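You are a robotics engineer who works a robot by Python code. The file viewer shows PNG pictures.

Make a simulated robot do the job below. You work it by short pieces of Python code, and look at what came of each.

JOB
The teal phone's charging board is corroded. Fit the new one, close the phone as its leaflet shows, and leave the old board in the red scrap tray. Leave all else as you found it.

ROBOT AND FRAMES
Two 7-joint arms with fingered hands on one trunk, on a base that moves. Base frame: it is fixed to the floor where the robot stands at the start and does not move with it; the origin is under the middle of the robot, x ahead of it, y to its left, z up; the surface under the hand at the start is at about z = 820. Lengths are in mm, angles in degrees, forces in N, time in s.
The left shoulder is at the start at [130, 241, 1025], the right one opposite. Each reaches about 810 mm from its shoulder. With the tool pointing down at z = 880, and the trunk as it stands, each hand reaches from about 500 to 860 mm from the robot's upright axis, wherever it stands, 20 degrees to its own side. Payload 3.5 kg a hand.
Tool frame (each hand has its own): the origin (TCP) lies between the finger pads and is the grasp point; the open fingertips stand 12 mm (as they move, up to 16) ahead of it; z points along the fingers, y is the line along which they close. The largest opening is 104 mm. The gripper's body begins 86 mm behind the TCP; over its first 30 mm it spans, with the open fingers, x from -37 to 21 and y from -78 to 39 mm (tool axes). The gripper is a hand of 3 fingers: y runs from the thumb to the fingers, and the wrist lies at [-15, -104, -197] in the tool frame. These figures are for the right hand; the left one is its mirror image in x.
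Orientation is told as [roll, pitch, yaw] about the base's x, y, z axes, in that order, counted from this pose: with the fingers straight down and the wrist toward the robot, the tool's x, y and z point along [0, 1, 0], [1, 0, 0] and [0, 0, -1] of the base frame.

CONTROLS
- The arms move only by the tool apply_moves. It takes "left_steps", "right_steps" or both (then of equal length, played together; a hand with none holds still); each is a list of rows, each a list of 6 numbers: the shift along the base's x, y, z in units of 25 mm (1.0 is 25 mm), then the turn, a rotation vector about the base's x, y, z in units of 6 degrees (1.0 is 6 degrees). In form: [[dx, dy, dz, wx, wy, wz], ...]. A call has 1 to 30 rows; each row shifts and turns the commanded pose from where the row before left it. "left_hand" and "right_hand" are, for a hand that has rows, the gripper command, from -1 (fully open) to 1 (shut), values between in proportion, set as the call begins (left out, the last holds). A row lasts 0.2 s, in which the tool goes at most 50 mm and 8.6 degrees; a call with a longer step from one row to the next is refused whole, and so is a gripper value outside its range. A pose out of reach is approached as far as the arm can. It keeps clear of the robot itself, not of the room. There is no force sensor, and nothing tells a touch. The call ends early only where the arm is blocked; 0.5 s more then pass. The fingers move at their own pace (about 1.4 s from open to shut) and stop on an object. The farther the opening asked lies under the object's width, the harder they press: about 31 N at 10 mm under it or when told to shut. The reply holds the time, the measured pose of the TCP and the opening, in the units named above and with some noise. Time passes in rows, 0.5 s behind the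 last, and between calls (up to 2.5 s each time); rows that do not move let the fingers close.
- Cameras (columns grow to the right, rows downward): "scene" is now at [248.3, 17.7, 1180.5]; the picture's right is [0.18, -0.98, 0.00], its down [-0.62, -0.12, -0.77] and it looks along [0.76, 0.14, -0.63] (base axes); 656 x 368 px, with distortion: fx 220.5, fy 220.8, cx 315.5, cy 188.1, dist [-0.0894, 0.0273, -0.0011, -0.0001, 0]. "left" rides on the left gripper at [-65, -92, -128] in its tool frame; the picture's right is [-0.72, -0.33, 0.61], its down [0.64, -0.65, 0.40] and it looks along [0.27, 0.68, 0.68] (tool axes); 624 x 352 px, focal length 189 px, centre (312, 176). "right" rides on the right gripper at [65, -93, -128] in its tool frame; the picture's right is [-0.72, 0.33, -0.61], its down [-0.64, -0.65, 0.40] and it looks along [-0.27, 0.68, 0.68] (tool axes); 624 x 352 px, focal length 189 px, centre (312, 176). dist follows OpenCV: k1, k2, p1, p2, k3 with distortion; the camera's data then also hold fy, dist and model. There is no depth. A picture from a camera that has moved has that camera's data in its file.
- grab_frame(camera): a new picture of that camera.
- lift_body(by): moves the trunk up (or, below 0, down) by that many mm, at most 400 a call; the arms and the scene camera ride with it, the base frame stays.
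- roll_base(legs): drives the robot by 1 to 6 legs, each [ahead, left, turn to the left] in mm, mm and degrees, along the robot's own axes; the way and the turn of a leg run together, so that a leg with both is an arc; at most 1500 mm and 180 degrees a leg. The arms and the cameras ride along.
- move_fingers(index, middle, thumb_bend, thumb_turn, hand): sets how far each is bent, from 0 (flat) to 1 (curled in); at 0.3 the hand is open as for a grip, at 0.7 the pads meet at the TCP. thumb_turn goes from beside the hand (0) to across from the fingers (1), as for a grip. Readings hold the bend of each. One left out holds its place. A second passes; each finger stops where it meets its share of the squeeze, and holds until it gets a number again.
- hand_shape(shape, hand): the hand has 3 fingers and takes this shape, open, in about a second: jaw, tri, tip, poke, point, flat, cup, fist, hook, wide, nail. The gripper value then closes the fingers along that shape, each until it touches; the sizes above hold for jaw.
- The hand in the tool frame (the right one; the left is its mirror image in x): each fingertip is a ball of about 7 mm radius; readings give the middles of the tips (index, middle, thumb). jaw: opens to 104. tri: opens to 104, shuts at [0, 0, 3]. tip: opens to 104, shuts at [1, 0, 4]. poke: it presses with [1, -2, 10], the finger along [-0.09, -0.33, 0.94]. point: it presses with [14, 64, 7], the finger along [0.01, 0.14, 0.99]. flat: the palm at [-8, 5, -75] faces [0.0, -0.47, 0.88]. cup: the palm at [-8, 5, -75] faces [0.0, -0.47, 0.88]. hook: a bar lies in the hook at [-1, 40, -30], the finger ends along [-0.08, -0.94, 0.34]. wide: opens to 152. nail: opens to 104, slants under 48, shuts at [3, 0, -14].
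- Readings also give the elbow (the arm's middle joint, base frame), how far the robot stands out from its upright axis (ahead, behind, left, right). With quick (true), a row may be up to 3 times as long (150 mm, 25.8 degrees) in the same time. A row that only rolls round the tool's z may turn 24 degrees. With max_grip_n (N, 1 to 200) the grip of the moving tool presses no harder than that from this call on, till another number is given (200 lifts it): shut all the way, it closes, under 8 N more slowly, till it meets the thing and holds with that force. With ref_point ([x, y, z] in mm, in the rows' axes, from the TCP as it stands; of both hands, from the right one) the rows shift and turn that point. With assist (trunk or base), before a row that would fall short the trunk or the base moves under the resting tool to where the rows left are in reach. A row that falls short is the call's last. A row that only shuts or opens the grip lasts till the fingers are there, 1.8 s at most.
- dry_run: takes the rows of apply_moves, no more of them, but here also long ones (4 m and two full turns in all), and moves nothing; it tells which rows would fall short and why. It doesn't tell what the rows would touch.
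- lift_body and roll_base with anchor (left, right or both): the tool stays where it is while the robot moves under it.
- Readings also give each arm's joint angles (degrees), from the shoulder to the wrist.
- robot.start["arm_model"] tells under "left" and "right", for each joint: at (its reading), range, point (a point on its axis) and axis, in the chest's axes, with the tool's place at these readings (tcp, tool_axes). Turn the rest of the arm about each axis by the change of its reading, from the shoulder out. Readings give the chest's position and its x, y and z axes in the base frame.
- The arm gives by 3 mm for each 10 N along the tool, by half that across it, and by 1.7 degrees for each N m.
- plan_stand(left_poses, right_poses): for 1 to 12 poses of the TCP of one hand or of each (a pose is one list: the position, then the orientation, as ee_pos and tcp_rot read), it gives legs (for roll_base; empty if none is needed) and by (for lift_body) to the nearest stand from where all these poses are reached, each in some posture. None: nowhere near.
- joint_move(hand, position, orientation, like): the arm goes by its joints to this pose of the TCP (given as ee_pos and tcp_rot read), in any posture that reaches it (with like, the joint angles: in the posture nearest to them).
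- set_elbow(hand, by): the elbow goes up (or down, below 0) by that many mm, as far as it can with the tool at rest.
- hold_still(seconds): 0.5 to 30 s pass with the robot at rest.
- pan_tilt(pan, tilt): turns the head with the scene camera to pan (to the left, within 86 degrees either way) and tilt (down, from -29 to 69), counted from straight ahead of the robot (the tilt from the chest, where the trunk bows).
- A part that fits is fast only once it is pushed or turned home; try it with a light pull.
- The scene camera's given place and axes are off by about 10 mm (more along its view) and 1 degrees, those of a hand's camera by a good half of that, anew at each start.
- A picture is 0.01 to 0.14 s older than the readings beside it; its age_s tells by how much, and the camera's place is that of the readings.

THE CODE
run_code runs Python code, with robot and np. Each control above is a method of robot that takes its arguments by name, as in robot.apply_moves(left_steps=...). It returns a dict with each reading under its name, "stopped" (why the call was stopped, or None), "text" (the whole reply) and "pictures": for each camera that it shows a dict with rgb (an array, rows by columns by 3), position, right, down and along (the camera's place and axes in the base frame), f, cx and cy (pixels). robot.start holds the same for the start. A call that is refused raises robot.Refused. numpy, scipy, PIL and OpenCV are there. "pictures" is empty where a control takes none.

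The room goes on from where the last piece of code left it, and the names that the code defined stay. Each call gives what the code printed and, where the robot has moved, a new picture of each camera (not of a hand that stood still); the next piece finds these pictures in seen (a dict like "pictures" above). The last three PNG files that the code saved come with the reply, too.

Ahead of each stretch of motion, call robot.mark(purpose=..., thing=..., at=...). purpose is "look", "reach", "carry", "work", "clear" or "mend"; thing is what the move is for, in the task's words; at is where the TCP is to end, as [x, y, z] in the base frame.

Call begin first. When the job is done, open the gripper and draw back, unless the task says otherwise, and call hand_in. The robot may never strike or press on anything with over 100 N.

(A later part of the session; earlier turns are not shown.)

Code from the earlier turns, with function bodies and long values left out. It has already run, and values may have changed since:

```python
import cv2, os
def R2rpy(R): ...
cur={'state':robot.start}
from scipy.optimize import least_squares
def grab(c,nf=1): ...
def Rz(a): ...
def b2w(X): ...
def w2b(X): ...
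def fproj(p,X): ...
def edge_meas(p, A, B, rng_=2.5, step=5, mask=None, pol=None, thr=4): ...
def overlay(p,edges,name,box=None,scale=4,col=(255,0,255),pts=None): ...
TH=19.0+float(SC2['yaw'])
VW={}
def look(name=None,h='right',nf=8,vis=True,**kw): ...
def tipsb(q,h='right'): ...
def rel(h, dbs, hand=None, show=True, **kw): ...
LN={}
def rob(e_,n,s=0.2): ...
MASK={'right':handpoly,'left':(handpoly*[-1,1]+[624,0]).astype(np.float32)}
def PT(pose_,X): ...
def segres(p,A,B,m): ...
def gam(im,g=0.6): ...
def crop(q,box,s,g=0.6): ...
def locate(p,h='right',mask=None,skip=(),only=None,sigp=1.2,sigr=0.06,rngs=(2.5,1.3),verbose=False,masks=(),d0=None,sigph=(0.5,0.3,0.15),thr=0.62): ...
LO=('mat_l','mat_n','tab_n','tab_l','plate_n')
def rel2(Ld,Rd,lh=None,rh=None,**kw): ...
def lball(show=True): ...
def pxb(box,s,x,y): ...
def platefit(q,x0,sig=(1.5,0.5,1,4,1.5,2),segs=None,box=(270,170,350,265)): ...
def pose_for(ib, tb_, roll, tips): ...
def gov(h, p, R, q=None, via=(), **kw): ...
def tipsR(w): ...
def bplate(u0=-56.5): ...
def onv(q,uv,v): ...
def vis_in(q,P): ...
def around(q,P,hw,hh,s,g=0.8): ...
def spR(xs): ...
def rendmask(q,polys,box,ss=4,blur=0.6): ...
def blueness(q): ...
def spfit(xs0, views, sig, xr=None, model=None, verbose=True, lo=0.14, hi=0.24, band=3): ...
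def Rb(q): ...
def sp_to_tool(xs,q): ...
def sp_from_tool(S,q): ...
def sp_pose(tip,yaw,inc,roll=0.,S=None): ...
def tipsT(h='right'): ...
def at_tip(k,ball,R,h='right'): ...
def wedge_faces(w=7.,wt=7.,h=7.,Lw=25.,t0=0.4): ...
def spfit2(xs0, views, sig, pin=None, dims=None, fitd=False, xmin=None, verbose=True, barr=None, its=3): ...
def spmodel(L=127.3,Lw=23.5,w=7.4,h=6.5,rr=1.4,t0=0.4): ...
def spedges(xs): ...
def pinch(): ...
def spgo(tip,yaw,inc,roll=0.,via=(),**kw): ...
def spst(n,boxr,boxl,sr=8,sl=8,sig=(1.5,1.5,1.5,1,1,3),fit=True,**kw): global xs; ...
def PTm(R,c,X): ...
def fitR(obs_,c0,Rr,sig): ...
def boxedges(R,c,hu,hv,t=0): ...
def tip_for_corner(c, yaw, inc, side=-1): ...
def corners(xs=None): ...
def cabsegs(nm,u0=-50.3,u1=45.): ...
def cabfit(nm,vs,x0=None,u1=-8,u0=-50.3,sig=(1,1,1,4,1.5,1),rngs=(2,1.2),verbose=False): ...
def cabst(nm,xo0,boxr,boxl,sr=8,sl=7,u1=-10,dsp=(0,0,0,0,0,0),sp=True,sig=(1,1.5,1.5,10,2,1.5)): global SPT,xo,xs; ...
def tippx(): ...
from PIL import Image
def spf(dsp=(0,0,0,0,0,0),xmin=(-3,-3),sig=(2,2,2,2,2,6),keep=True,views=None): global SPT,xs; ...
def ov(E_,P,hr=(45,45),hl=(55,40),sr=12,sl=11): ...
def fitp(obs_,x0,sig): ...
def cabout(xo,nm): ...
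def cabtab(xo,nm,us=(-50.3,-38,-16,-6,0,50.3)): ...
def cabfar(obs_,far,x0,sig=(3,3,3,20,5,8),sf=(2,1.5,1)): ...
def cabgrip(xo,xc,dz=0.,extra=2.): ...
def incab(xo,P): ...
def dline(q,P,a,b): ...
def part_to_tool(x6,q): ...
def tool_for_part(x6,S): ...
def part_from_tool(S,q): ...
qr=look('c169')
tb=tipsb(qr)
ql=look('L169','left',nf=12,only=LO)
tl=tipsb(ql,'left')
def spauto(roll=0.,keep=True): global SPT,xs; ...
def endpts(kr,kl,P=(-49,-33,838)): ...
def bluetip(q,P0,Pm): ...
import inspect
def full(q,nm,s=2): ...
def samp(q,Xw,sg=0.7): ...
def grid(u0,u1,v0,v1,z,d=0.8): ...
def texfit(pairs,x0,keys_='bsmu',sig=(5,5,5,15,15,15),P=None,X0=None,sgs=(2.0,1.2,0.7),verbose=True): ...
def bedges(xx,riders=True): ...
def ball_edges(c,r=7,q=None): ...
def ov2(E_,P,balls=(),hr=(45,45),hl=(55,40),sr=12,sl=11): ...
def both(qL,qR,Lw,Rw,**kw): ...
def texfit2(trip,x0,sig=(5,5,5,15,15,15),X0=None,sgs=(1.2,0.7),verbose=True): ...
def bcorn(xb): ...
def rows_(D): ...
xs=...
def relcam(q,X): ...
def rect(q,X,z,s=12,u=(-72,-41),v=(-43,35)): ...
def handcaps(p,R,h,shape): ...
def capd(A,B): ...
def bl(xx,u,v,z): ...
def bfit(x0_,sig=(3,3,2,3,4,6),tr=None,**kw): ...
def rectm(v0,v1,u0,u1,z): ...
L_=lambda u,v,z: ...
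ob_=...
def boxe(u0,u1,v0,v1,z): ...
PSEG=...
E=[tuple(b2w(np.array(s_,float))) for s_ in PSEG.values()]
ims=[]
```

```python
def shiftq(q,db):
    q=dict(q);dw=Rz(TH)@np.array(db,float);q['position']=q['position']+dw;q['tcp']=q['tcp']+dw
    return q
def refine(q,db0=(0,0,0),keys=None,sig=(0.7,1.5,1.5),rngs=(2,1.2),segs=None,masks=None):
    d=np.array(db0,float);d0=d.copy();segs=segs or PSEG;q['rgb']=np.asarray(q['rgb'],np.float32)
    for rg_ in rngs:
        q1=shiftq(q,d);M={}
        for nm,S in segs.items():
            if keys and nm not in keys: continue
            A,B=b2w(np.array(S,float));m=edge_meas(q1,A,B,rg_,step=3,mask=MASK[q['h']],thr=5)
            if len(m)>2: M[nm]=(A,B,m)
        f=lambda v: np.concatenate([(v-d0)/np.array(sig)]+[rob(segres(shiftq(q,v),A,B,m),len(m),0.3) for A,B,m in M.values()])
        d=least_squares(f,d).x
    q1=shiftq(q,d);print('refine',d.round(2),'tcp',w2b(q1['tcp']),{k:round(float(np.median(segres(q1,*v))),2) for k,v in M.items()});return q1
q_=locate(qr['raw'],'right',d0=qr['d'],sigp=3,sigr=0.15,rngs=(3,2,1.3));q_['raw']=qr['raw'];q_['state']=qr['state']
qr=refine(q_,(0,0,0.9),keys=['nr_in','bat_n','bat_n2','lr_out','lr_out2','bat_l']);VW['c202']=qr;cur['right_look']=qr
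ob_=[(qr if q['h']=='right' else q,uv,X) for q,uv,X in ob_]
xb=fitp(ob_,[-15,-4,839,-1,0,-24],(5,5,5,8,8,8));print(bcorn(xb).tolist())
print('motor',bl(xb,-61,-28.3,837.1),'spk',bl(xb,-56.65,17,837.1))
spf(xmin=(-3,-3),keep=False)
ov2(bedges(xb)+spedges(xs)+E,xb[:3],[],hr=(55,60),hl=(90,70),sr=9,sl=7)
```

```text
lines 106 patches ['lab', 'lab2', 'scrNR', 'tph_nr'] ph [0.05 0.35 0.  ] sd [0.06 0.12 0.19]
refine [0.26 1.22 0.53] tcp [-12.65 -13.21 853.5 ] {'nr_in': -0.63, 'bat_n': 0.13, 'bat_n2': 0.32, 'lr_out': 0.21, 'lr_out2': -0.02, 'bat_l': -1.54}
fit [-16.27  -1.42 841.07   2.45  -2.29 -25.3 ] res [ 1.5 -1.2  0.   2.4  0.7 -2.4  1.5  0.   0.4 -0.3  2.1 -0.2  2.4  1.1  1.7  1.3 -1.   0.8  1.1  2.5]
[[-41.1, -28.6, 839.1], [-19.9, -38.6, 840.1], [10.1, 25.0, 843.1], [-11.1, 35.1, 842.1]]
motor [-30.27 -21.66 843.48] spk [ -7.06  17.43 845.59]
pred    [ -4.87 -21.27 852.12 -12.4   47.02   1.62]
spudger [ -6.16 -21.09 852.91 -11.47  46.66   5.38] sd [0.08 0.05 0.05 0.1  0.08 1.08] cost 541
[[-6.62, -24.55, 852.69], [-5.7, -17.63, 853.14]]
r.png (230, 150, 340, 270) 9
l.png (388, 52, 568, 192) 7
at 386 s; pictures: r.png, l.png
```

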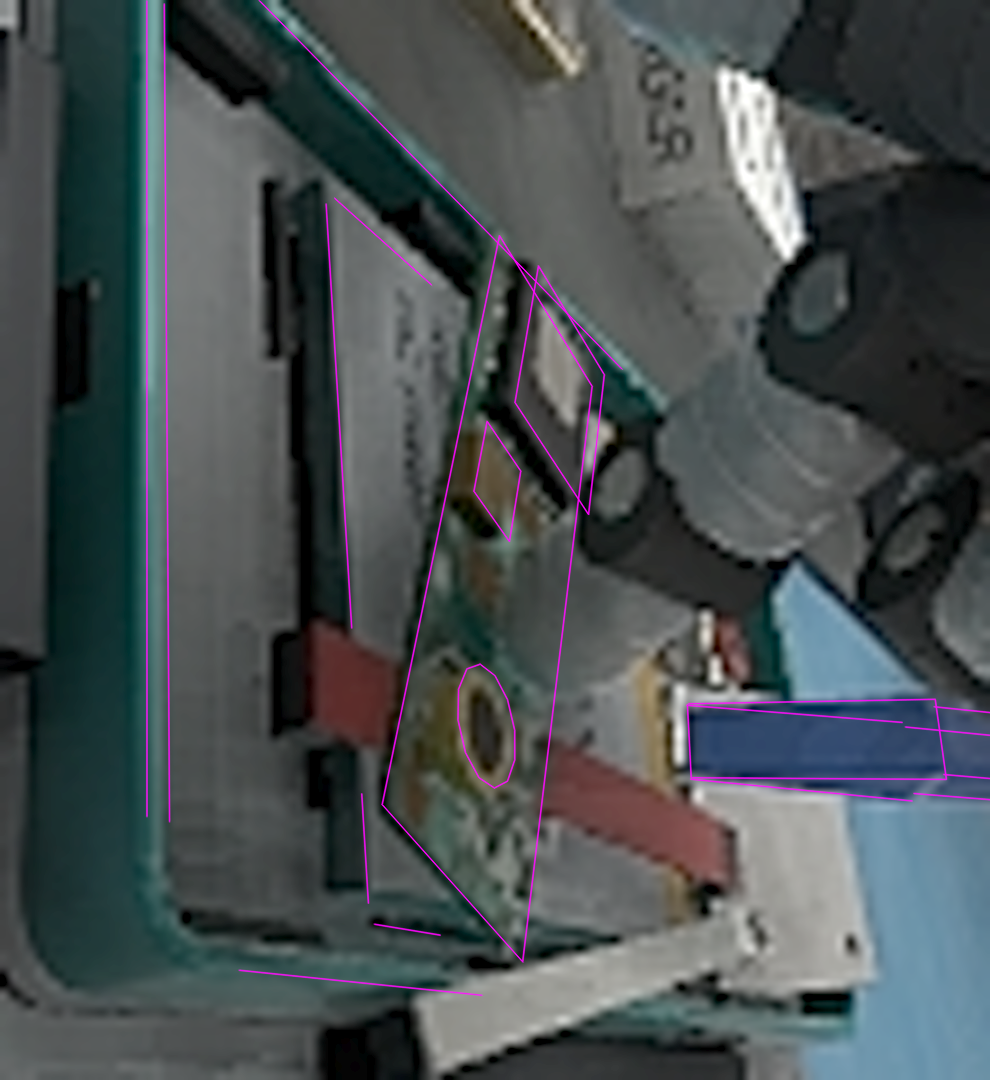

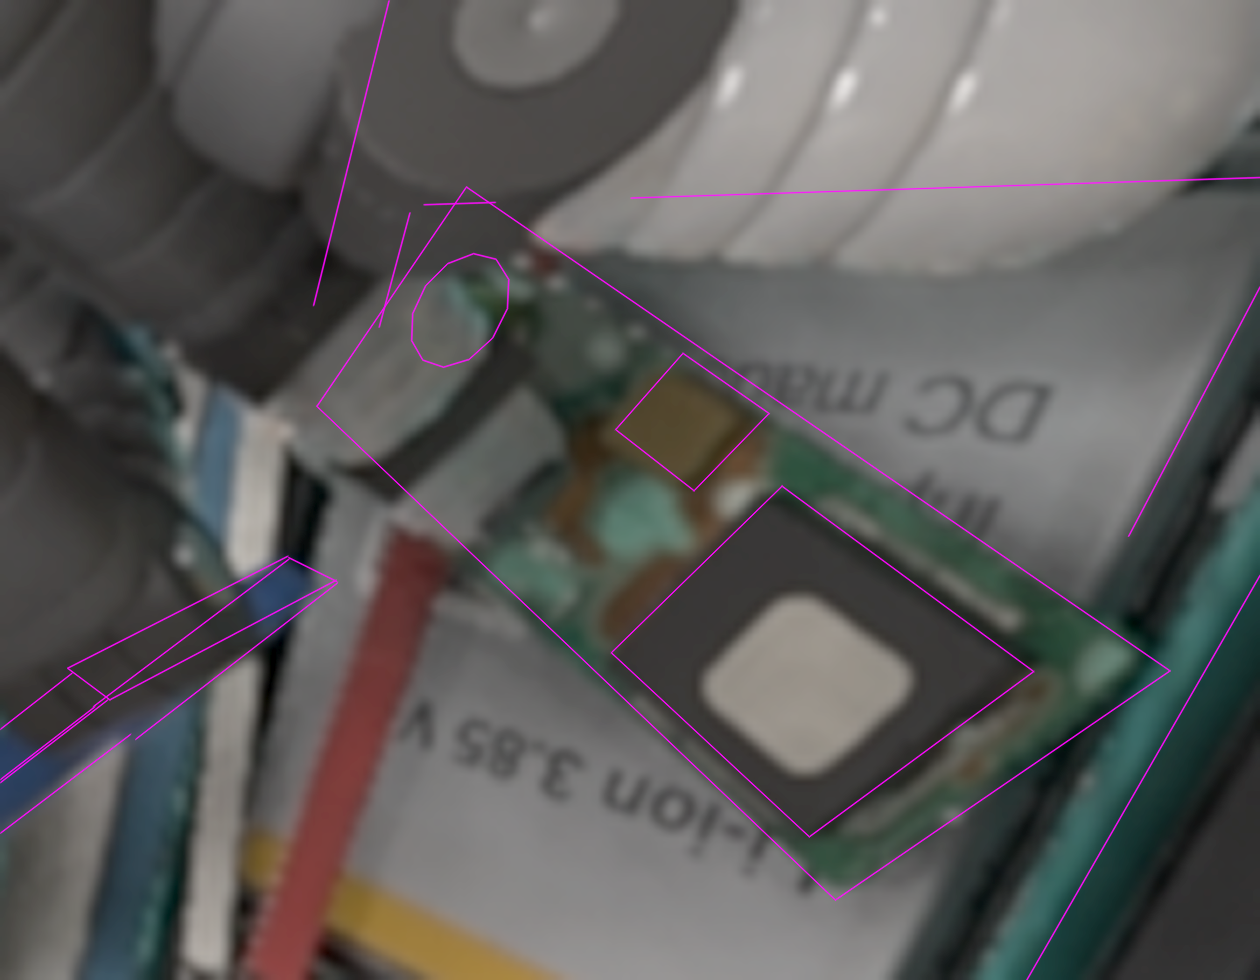

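```python
def joint(ob_,qbase,x0,sig,c0=(0,0,0.6),cs=(0.5,1.5,0.7)):
    x0=np.array(list(x0)+list(c0)+[0.]);sg=np.array(list(sig)+list(cs)+[0.5])
    def f(v):
        qs=shiftq(qbase,v[6:9]);return np.concatenate([(fproj(qs if q['h']=='right' else q,PT(v[:6],X+[0,0,v[9]*(X[2]>1)]))[0]-uv)/0.5 for q,uv,X in ob_]+[(v-x0)/sg])
    s=least_squares(f,x0);print('joint',s.x.round(2),'res',(s.fun[:-10]*0.5).round(1));return s.x[:6],shiftq(qbase,s.x[6:9]),s.x[9]
xb,qr,dh=joint(ob_,q_,[-15,-4,838.9,0,-0.7,-24],(5,5,0.3,0.8,1,8));VW['c202']=qr;cur['right_look']=qr
print(bcorn(xb).tolist(),w2b(qr['tcp']));print('motor',bl(xb,-61,-28.3,837.1+dh),'spk',bl(xb,-56.65,17,837.1+dh))
spf(xmin=(-3,-3),keep=False)
ov2(bedges(xb)+spedges(xs)+E,xb[:3],[],hr=(55,60),hl=(90,70),sr=9,sl=7)
```

```text
joint [-14.9   -3.48 839.06   1.16  -2.32 -23.36  -0.28  -2.65   0.65   0.13] res [-0.5 -0.1 -1.2  1.7  0.1 -1.4  2.  -0.4 -0.1 -1.  -0.3 -0.9  0.5  0.6 -0.2  0.2 -0.9  0.4  1.   0.7]
[[-38.8, -31.5, 837.9], [-17.3, -40.8, 838.9], [10.6, 23.8, 840.3], [-11.0, 33.2, 839.3]] [-13.18 -17.07 853.62]
motor [-28.2  -24.12 842.14] spk [ -6.28  15.75 843.23]
pred    [ -4.87 -21.27 852.12 -12.4   47.02   1.62]
spudger [ -3.46 -24.43 852.2  -12.15  46.62  -3.05] sd [0.09 0.05 0.06 0.12 0.1  1.22] cost 462
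[[-4.33, -27.82, 852.33], [-2.59, -21.04, 852.07]]
r.png (229, 149, 339, 269) 9
l.png (386, 53, 566, 193) 7
at 386 s; pictures: r.png, l.png
```

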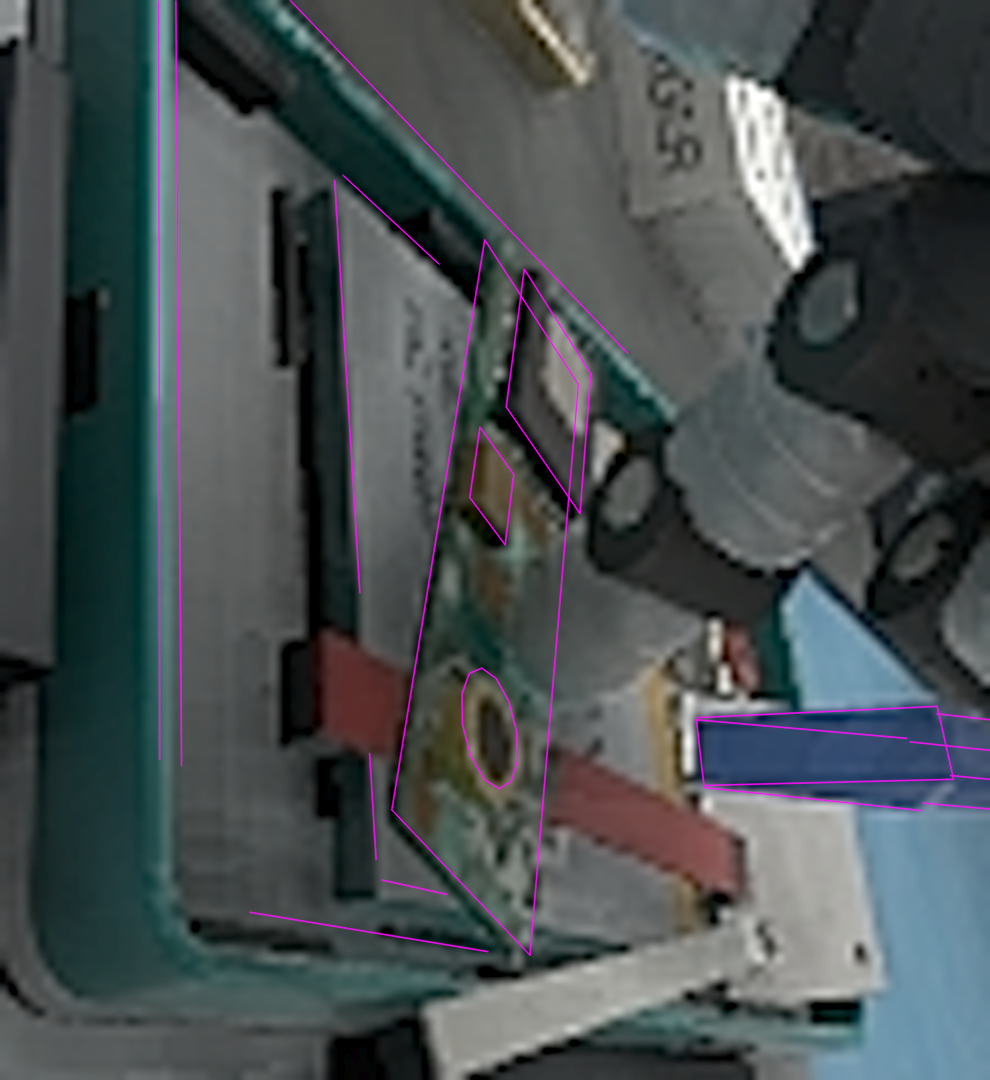

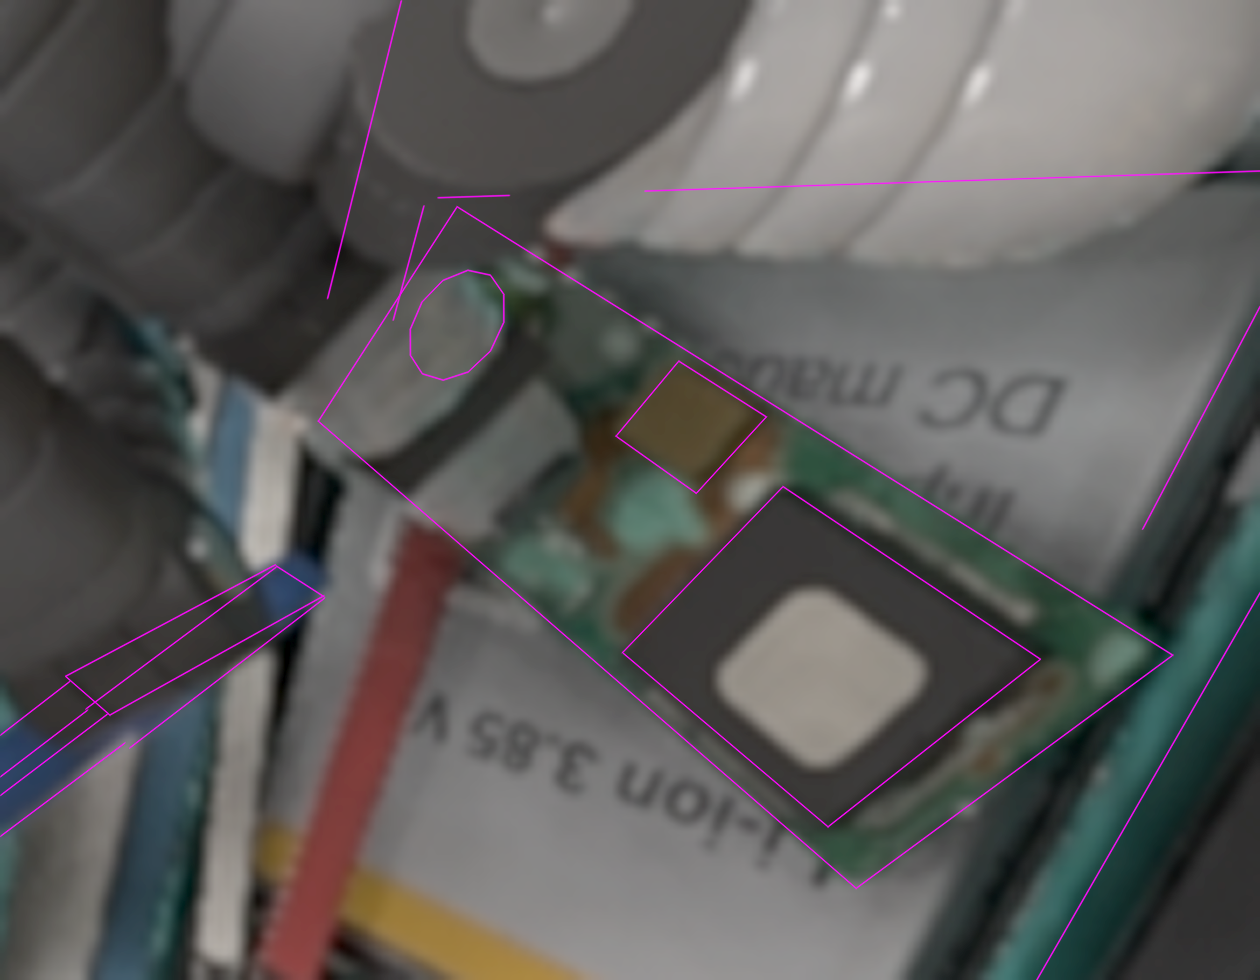

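```python
SPT=sp_to_tool(xs*[1,1,1,1,1,0],ql)
QR0=qr
def lookR(name,ref=None,box=(222,140,272,262)):
    global qr,tb
    ref=ref or QR0;p=grab('right',8);g=lambda a: cv2.GaussianBlur(np.asarray(a,np.float32)[box[1]:box[3],box[0]:box[2]].mean(2),(0,0),0.8)
    W=np.eye(2,3,dtype=np.float32);sh=cv2.phaseCorrelate(g(ref['rgb']).astype(float),g(p['rgb']).astype(float))[0];W[:,2]=sh
    cc,W=cv2.findTransformECC(g(ref['rgb']),g(p['rgb']),W,cv2.MOTION_TRANSLATION,(3,100,1e-5))
    X=b2w(np.array([-55.,-5,836]));zc=(X-ref['position'])@ref['along'];dw=-(ref['right']*W[0,2]+ref['down']*W[1,2])*zc/ref['f']
    q={k:v for k,v in ref.items() if not k.startswith('_g')};q.update(rgb=np.asarray(p['rgb'],np.float32),raw=p,state=dict(cur['state']),position=ref['position']+dw,tcp=ref['tcp']+dw)
    qr=q;VW[name]=q;cur['right_look']=q;tb=tipsb(q);print('lookR px',W[:,2].round(2),'cc',round(cc,3),'tcp',w2b(q['tcp']),'tip',q['state']['right_fingertips'][0])
def lookL(name):
    global ql,tl
    ql=look(name,'left',nf=12,only=LO);tl=tipsb(ql,'left')
tM=bl(xb,-51,-28.3,837.0);print(tM)
spgo(tM,-23,45,via=[(tM+[8,-3,4],-20,46)],vmax=8,wmax=4,mark=('reach','vibration motor'))
lookR('c203');lookL('L203')
spf(xmin=(-3,25),keep=False)
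ov2(bedges(xb)+spedges(xs),tM,[],hr=(30,30),hl=(90,70),sr=18,sl=7)
```

```text
[-19.01 -28.08 842.31]
t 388.3 [ 43.14 -55.42 919.3 ] [44.0, -5.4, -98.8] w 0.0 [[-6.6, 6.1, 4.4], [11.5, 7.1, 3.8], [0.3, -9.5, 2.5]] [0.7, 0.7, 0.67, 1.0]
Traceback (most recent call last):
  File "code384", line 16, in <module>
    lookR('c203');lookL('L203')
    ~~~~~^^^^^^^^
  File "code384", line 7, in lookR
    cc,W=cv2.findTransformECC(g(ref['rgb']),g(p['rgb']),W,cv2.MOTION_TRANSLATION,(3,100,1e-5))
         ~~~~~~~~~~~~~~~~~~~~^^^^^^^^^^^^^^^^^^^^^^^^^^^^^^^^^^^^^^^^^^^^^^^^^^^^^^^^^^^^^^^^^
cv2.error: OpenCV(4.12.0) /io/opencv/modules/video/src/ecc.cpp:589: error: (-7:Iterations do not converge) The algorithm stopped before its convergence. The correlation is going to be minimized. Images may be uncorrelated or non-overlapped in function 'findTransformECC'
at 388 s; pictures: scene, right, left
```

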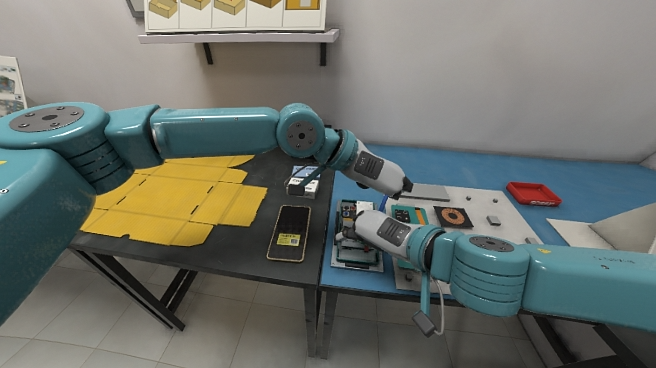

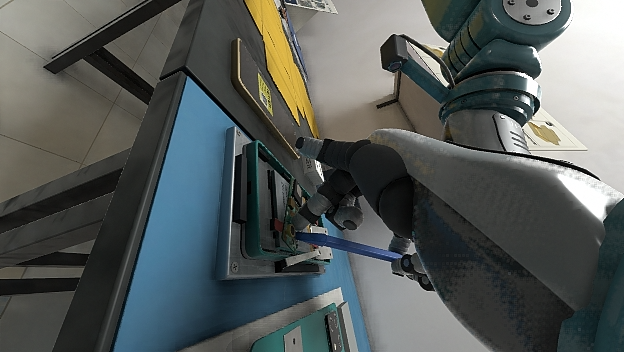

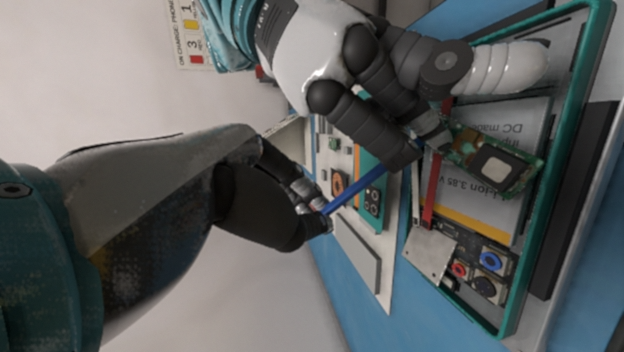

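```python
def lookR2(name,**kw):
    global qr,tb
    p=grab('right',8);q=locate(p,'right',sigp=2,sigr=0.1,rngs=(3,2,1.3),**kw);q['raw']=p;q['state']=dict(cur['state']);qr=q;VW[name]=q;cur['right_look']=q;tb=tipsb(q)
    print('R tcp',w2b(q['tcp']),R2rpy(Rz(-TH)@q['Rt']),'read',w2b(cur['state']['right_ee_pos']),'tip',q['state']['right_fingertips'][0],q['state']['right_bend'],'ball',tb[0].round(1))
lookR2('c203');lookL('L203')
xs=sp_from_tool(SPT,ql);print(xs.round(1))
ov2(bedges(xb)+spedges(xs)+E,tM+[-5,12,0],[],hr=(55,60),hl=(90,90),sr=9,sl=6)
```

```text
lines 98 patches ['lab', 'scrNR', 'tph_nr', 'binp'] ph [-0.43  0.64 -0.01] sd [0.07 0.13 0.19]
R tcp [-17.52 -15.03 848.16] [-28.46 -21.01  64.02] read [-16.75 -17.03 847.  ] tip [2.1, -1.4, 2.7] [0.71, 0.93, 0.0, 0.08] ball [-18.1 -14.9 844.5]
   lines 44 patches ['blue', 'red', 'dark', 'pcb', 'byel'] ph [ 0.56 -0.1   0.08] sd [0.3  0.14 0.25]
look L203 tcp(b) [ 42.74 -57.1  920.99] rpy [  43.89   -5.45 -118.11] | cam [ 45.03 -54.82 918.8 ] | read [ 43.14 -55.42 919.3 ] d [-1.37 -2.82  2.06 -0.03 -0.03 -0.03]
[-19.9 -28.8 842.2 -23.5  45.1   0.6]
r.png (238, 162, 348, 282) 9
l.png (354, 40, 534, 220) 6
at 388 s; pictures: r.png, l.png
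```

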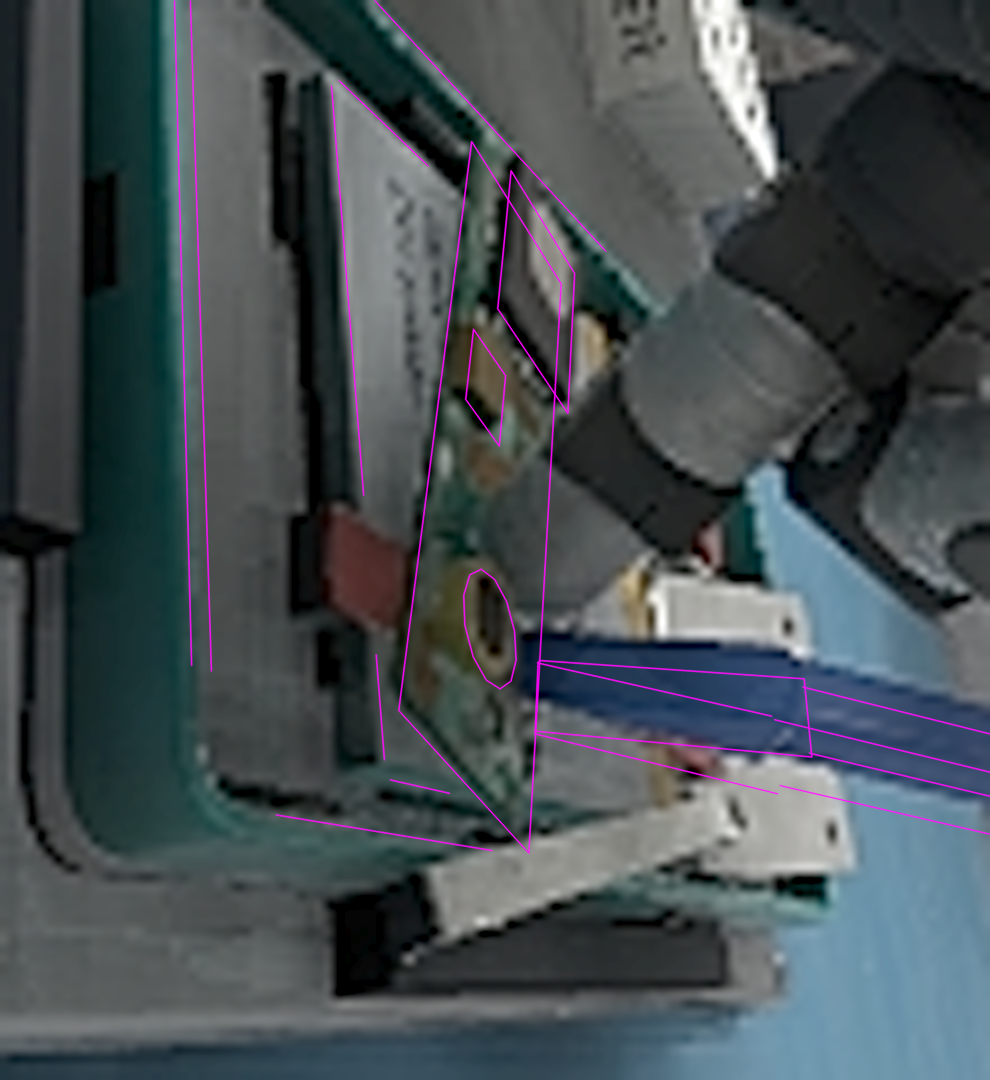

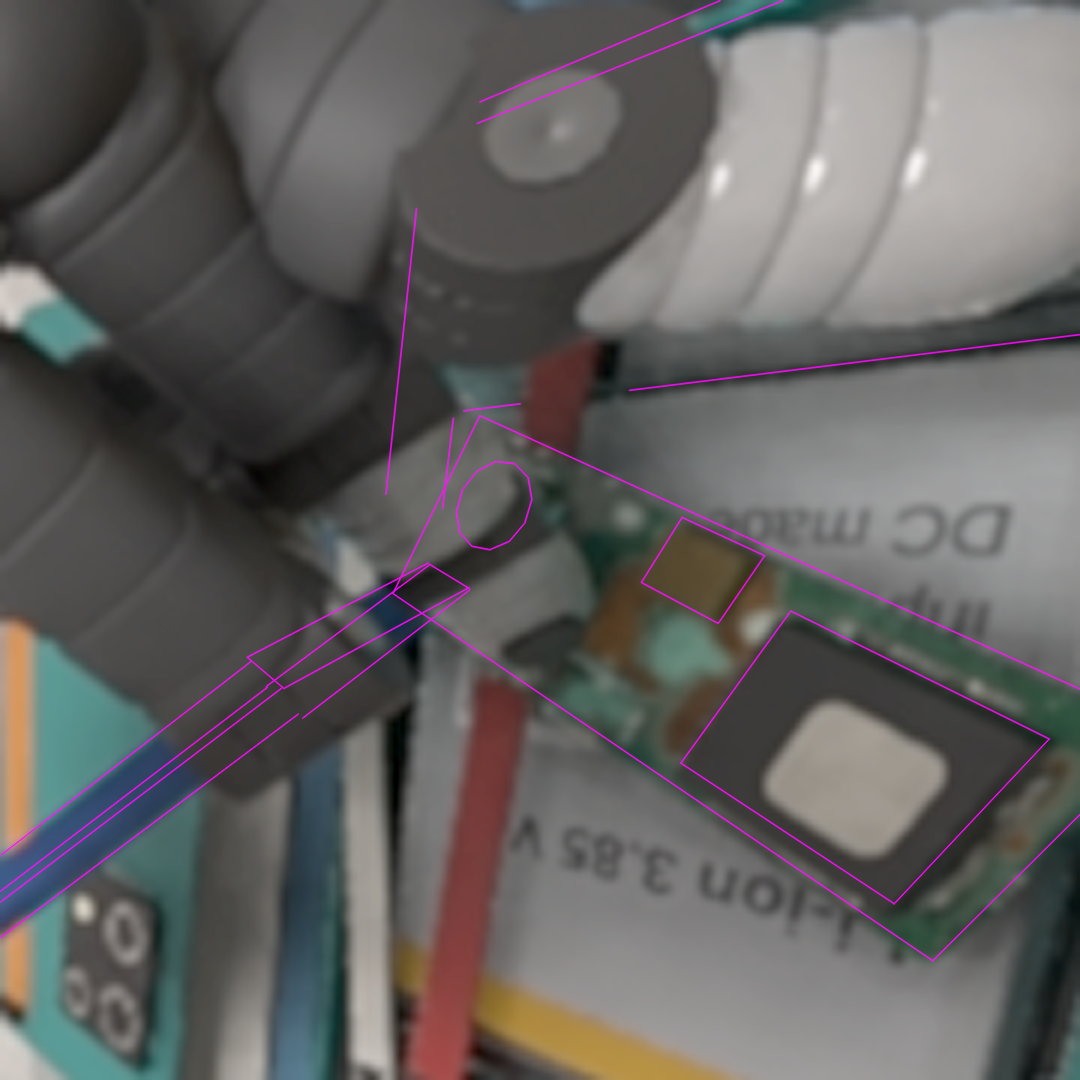

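```python
e_=np.array([-0.92,0.39,0])
robot.mark(purpose='work',thing='vibration motor',at=[float(v) for v in ql['tcp']+Rz(TH)@(e_*7.5+[0,0,-2.5])])
rel('left',[tuple(e_*1.5),tuple(e_*2),tuple(e_*1.5),tuple(e_*1+[0,0,-0.5]),tuple(e_*0.8+[0,0,-1]),tuple(e_*0.7+[0,0,-1])])
q203=qr
lookR2('c204');lookL('L204')
xs=sp_from_tool(SPT,ql);print(xs.round(1))
bx=(262,208,322,258);Image.fromarray(np.vstack([crop(q203,bx,14,0.55),crop(qr,bx,14,0.55)])).save('r.png')
```

```text
t 390.0 stop None [ 40.1  -51.39 919.  ] [44.2, -5.8, -98.7] w 0.0 [[-6.6, 6.1, 4.4], [11.5, 7.1, 3.8], [0.4, -10.2, 1.8]]
   lines 98 patches ['lab', 'scrNR', 'tph_nr', 'binp'] ph [-0.54  0.68 -0.02] sd [0.07 0.14 0.19]
R tcp [-18.27 -15.21 848.32] [-28.42 -20.98  64.02] read [-18.68 -19.53 847.  ] tip [1.0, 0.6, 2.6] [0.71, 0.93, 0.0, 0.07] ball [-17.3 -14.  846. ]
   lines 49 patches ['blue', 'red', 'dark', 'pcb', 'byel'] ph [ 0.59 -0.02  0.05] sd [0.29 0.14 0.25]
look L204 tcp(b) [ 37.91 -53.79 920.35] rpy [  44.19   -5.81 -117.97] | cam [ 39.99 -51.92 917.79] | read [ 40.1  -51.39 919.  ] d [-1.33 -2.37  2.42 -0.04 -0.03 -0.03]
[-24.7 -26.3 841.3 -22.9  45.4   0.1]
at 390 s; pictures: scene, left, r.png
```

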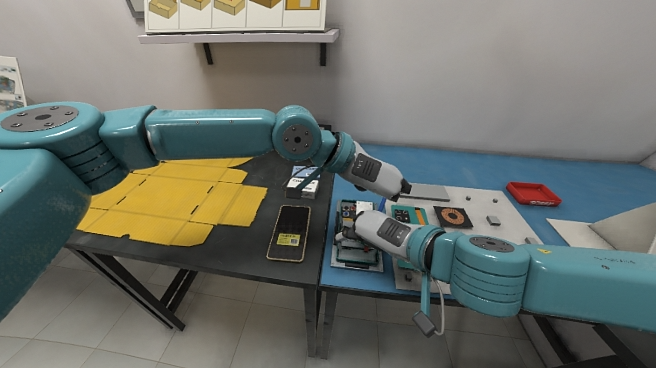

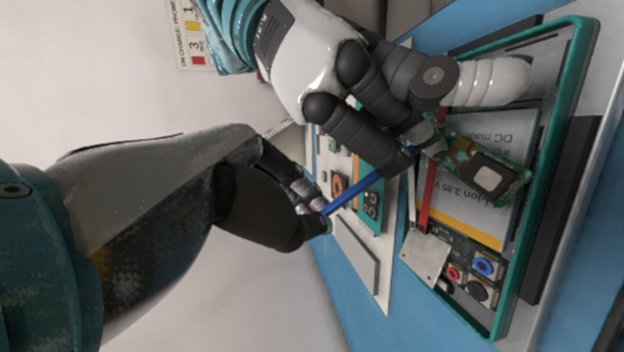

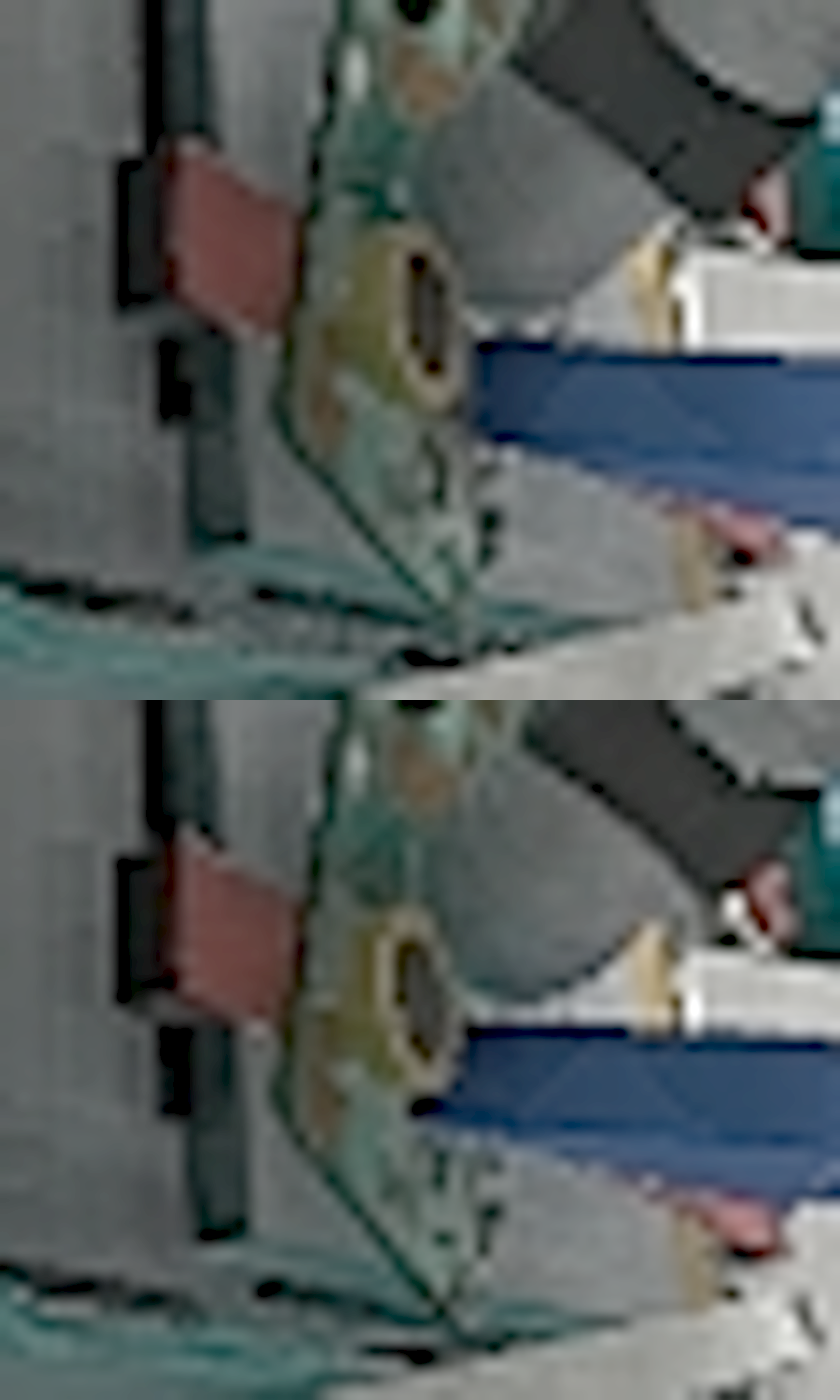

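```python
t_=xs[:3]+e_*0.5+[0,0,-0.5]
spgo(t_,-23,31,vmax=6,wmax=2.8,mark=('work','vibration motor'))
q204=qr
lookR2('c205');lookL('L205')
xs=sp_from_tool(SPT,ql);print(xs.round(1))
Image.fromarray(np.vstack([crop(q204,bx,14,0.55),crop(qr,bx,14,0.55)])).save('r.png')
Image.fromarray(around(ql,(-25,-15,840),70,60,8,0.6)[0]).save('l.png')
```

```text
t 392.0 [ 53.53 -58.42 897.6 ] [29.8, -6.8, -97.2] w 0.0 [[-6.6, 6.1, 4.4], [11.5, 7.1, 3.8], [0.4, -10.2, 1.8]] [0.7, 0.7, 0.67, 1.0]
   lines 101 patches ['lab', 'scrNR', 'tph_nr', 'binp'] ph [-0.41  0.66 -0.  ] sd [0.07 0.13 0.18]
R tcp [-16.8  -13.63 849.  ] [-28.5  -21.14  64.13] read [-17.28 -16.1  846.2 ] tip [1.0, 0.6, 2.6] [0.71, 0.93, 0.0, 0.08] ball [-15.8 -12.4 846.6]
   lines 72 patches ['blue', 'red', 'dark', 'pcb', 'byel'] ph [ 0.55 -0.23  0.07] sd [0.21 0.11 0.21]
look L205 tcp(b) [ 51.37 -60.19 898.21] rpy [  29.56   -6.67 -116.44] | cam [ 53.35 -58.47 897.79] | read [ 53.53 -58.42 897.6 ] d [-1.38 -2.31  0.38  0.01 -0.03  0.02]
[-27.4 -25.4 838.9 -23.2  30.8   0.3]
at 395 s; pictures: scene, left, r.png, l.png
```

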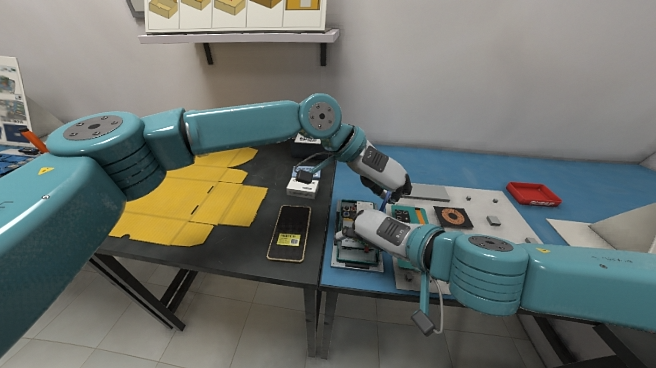

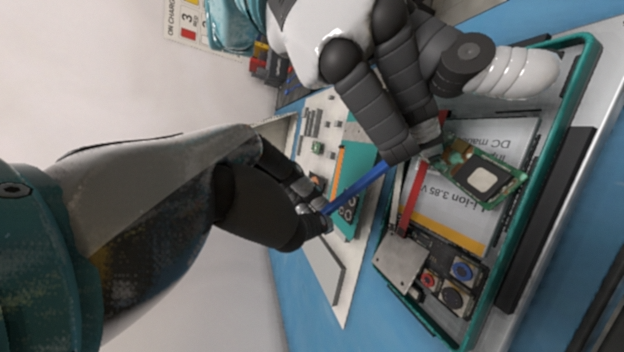

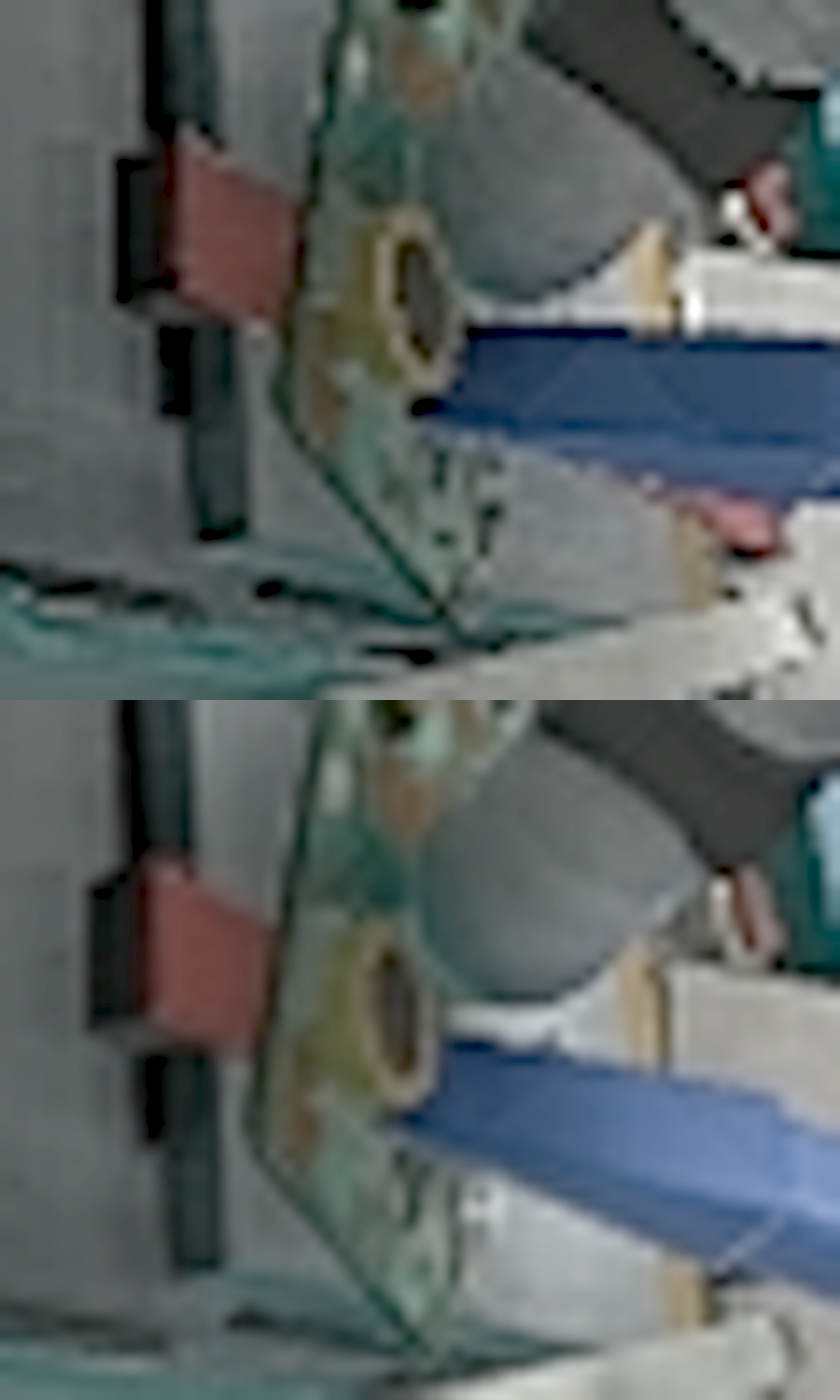

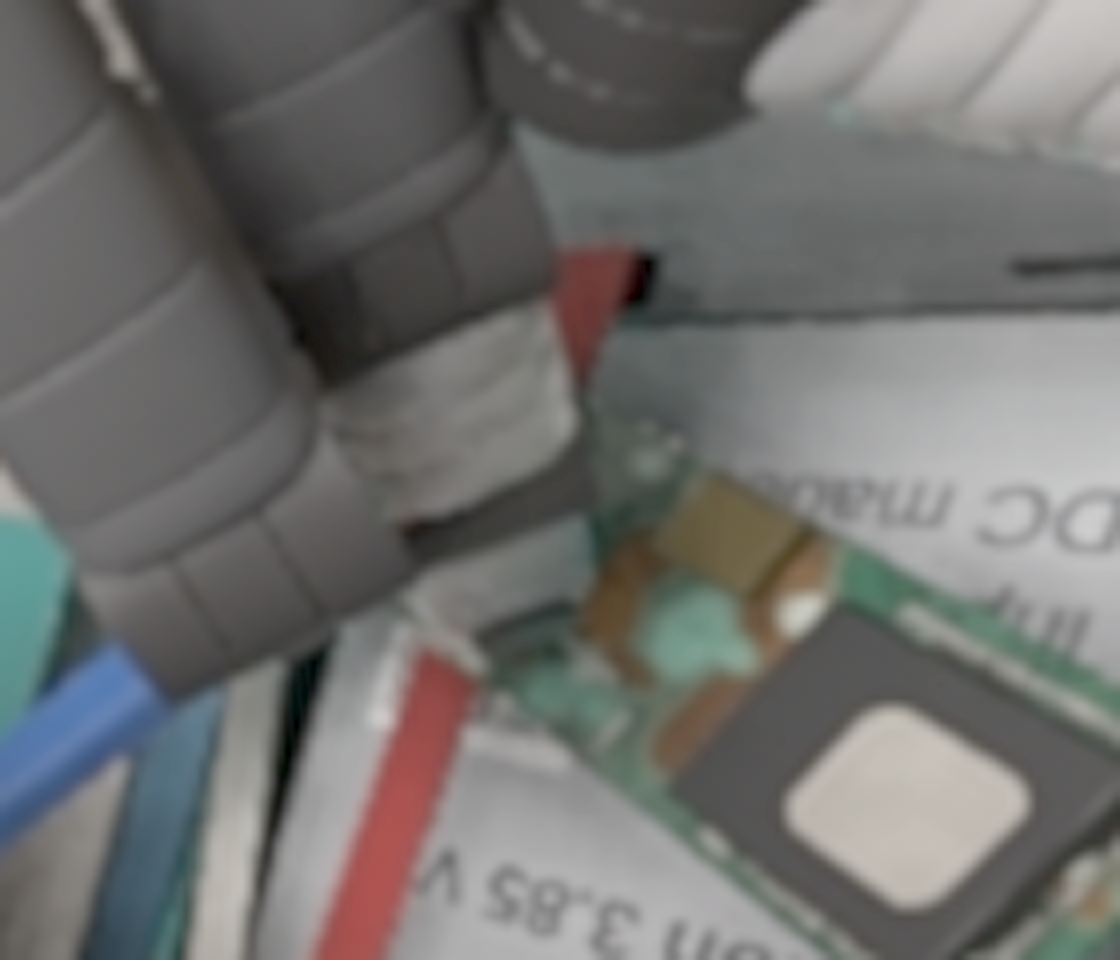

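```python
for yw in (-23,-35):
  for inc in (45,50,55,60):
    pL=sp_pose((-25.5,-26,840),yw,inc);print(yw,inc,capd(handcaps(pL[0],pL[1],'left','jaw'),handcaps(qr['tcp'],qr['Rt'],'right','poke')))
print(pinch(),ql['state']['left_fingertips'])
xs2=spfit2(xs+[2.5,-1,1.5,0,0,0],[qr,ql],(2,2,2,2,2,4),pin=(104,pinch(),np.array([3,3,1.5])),xmin=[6,40],barr=[(25,80),(60,90)])
ov2(spedges(xs2),(-10,-30,850),[],hr=(70,45),hl=(90,70),sr=8,sl=6)
```

```text
-23 45 (np.float64(14.9), 6, 6)
-23 50 (np.float64(7.9), 6, 6)
-23 55 (np.float64(1.8), 6, 6)
-23 60 (np.float64(-2.9), 6, 6)
-35 45 (np.float64(14.9), 6, 6)
-35 50 (np.float64(8.2), 6, 6)
-35 55 (np.float64(2.4), 1, 6)
-35 60 (np.float64(-4.4), 1, 6)
[ 53.58 -59.54 894.83] [[-6.6, 6.1, 4.4], [11.5, 7.1, 3.8], [0.4, -10.2, 1.8]]
spudger [-26.09 -24.56 841.16 -22.64  30.51   2.12] sd [0.31 0.13 0.22 0.17 0.19 1.37] cost 292
r.png (239, 196, 379, 286) 8
l.png (315, 85, 495, 225) 6
at 395 s; pictures: r.png, l.png
```

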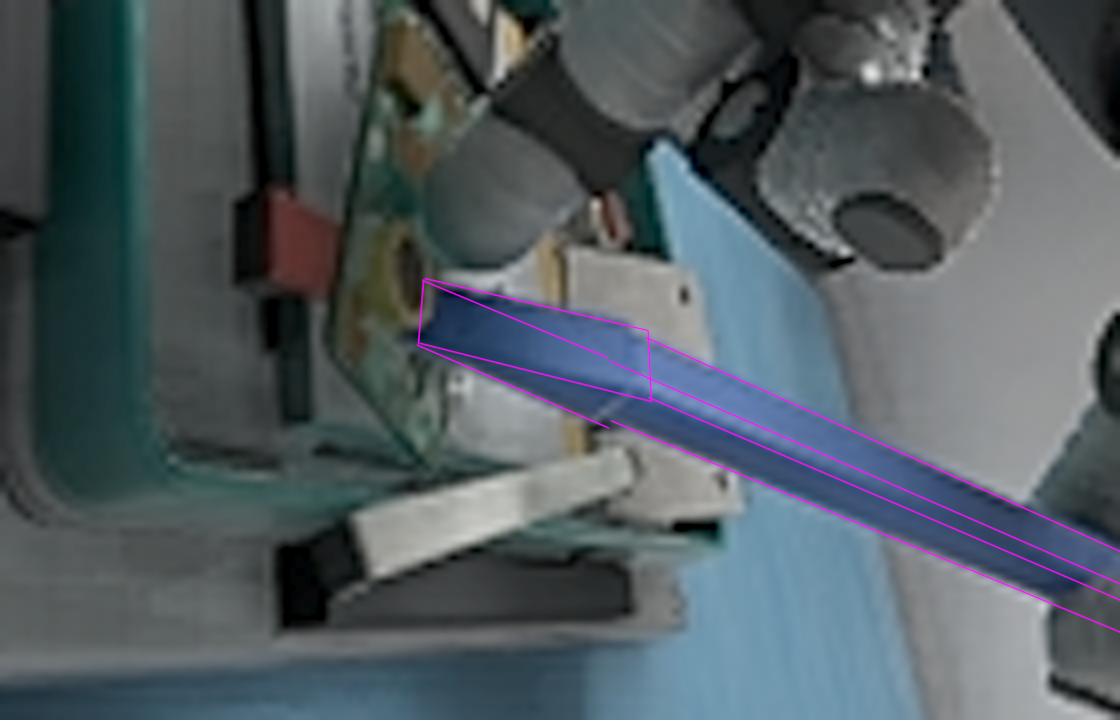

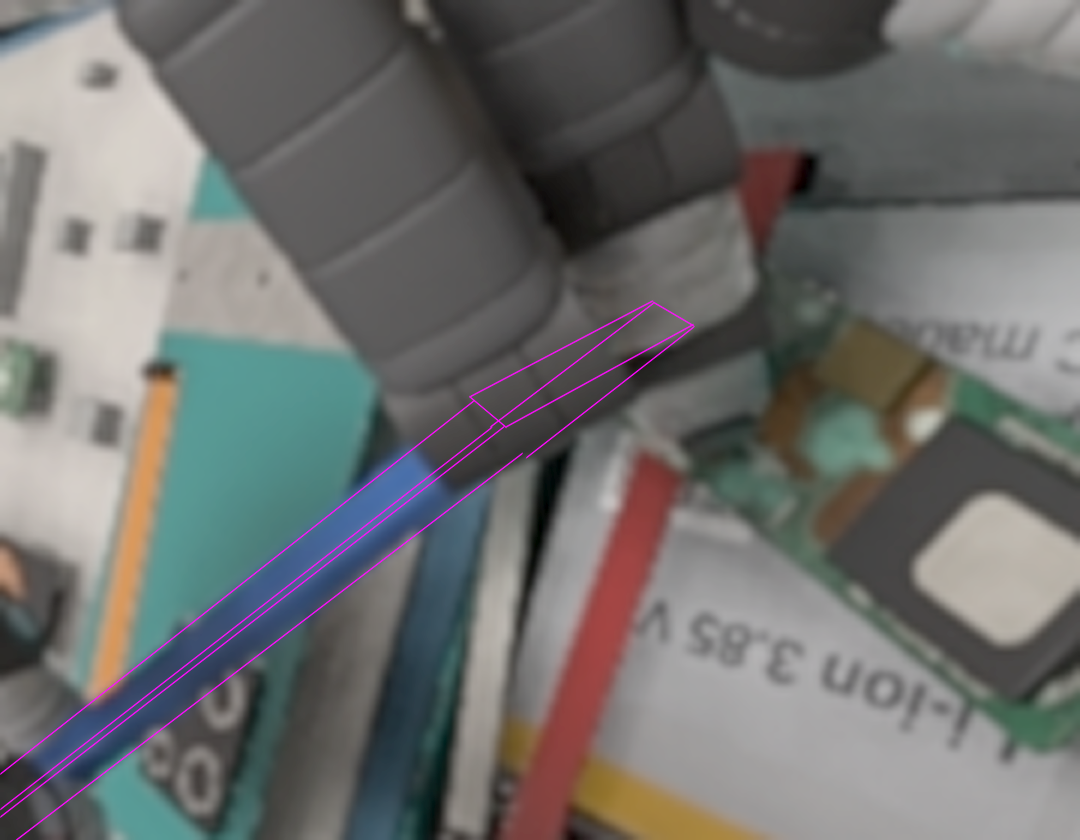

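```python
T0=np.array([-24.4,-25.7,839.6]);SPT=sp_to_tool(np.array([*T0,-22.6,31.3,0]),ql)
def ax(inc,e=e_): return e*np.cos(np.radians(inc))-np.array([0,0,np.sin(np.radians(inc))])
r_=spgo(T0+2.5*ax(53),-23,53,via=[(T0,-23,45)],vmax=10,wmax=4.5,mark=('work','vibration motor'))
lookR2('c206');lookL('L206')
xs=sp_from_tool(SPT,ql);print(xs.round(1))
Image.fromarray(np.vstack([crop(q204,bx,14,0.55),crop(qr,bx,14,0.55)])).save('r.png')
```

```text
t 396.3 [ 26.36 -47.97 921.5 ] [51.3, -4.9, -99.7] w 0.0 [[-6.6, 6.1, 4.4], [11.5, 5.5, 4.0], [0.1, -9.5, 1.6]] [0.7, 0.7, 0.67, 1.0]
   lines 103 patches ['lab', 'scrNR', 'tph_fr', 'tph_nr', 'binp'] ph [-0.48  0.62 -0.03] sd [0.07 0.13 0.18]
R tcp [-17.56 -13.32 849.45] [-28.46 -21.15  64.11] read [-17.69 -16.38 848.7 ] tip [2.5, -2.2, 2.3] [0.72, 0.93, 0.0, 0.1] ball [-18.9 -13.6 845.7]
   lines 81 patches ['scrNR', 'blue', 'red', 'dark', 'pcb', 'byel'] ph [ 0.02 -0.15  0.06] sd [0.23 0.11 0.24]
look L206 tcp(b) [ 24.6  -48.45 924.33] rpy [  51.3    -4.91 -118.98] | cam [ 25.77 -47.33 922.75] | read [ 26.36 -47.97 921.5 ] d [-0.69 -1.38  1.52 -0.01 -0.02 -0.03]
[-25.7 -24.4 839.1 -22.8  53.   -0.2]
at 396 s; pictures: scene, left, r.png
```

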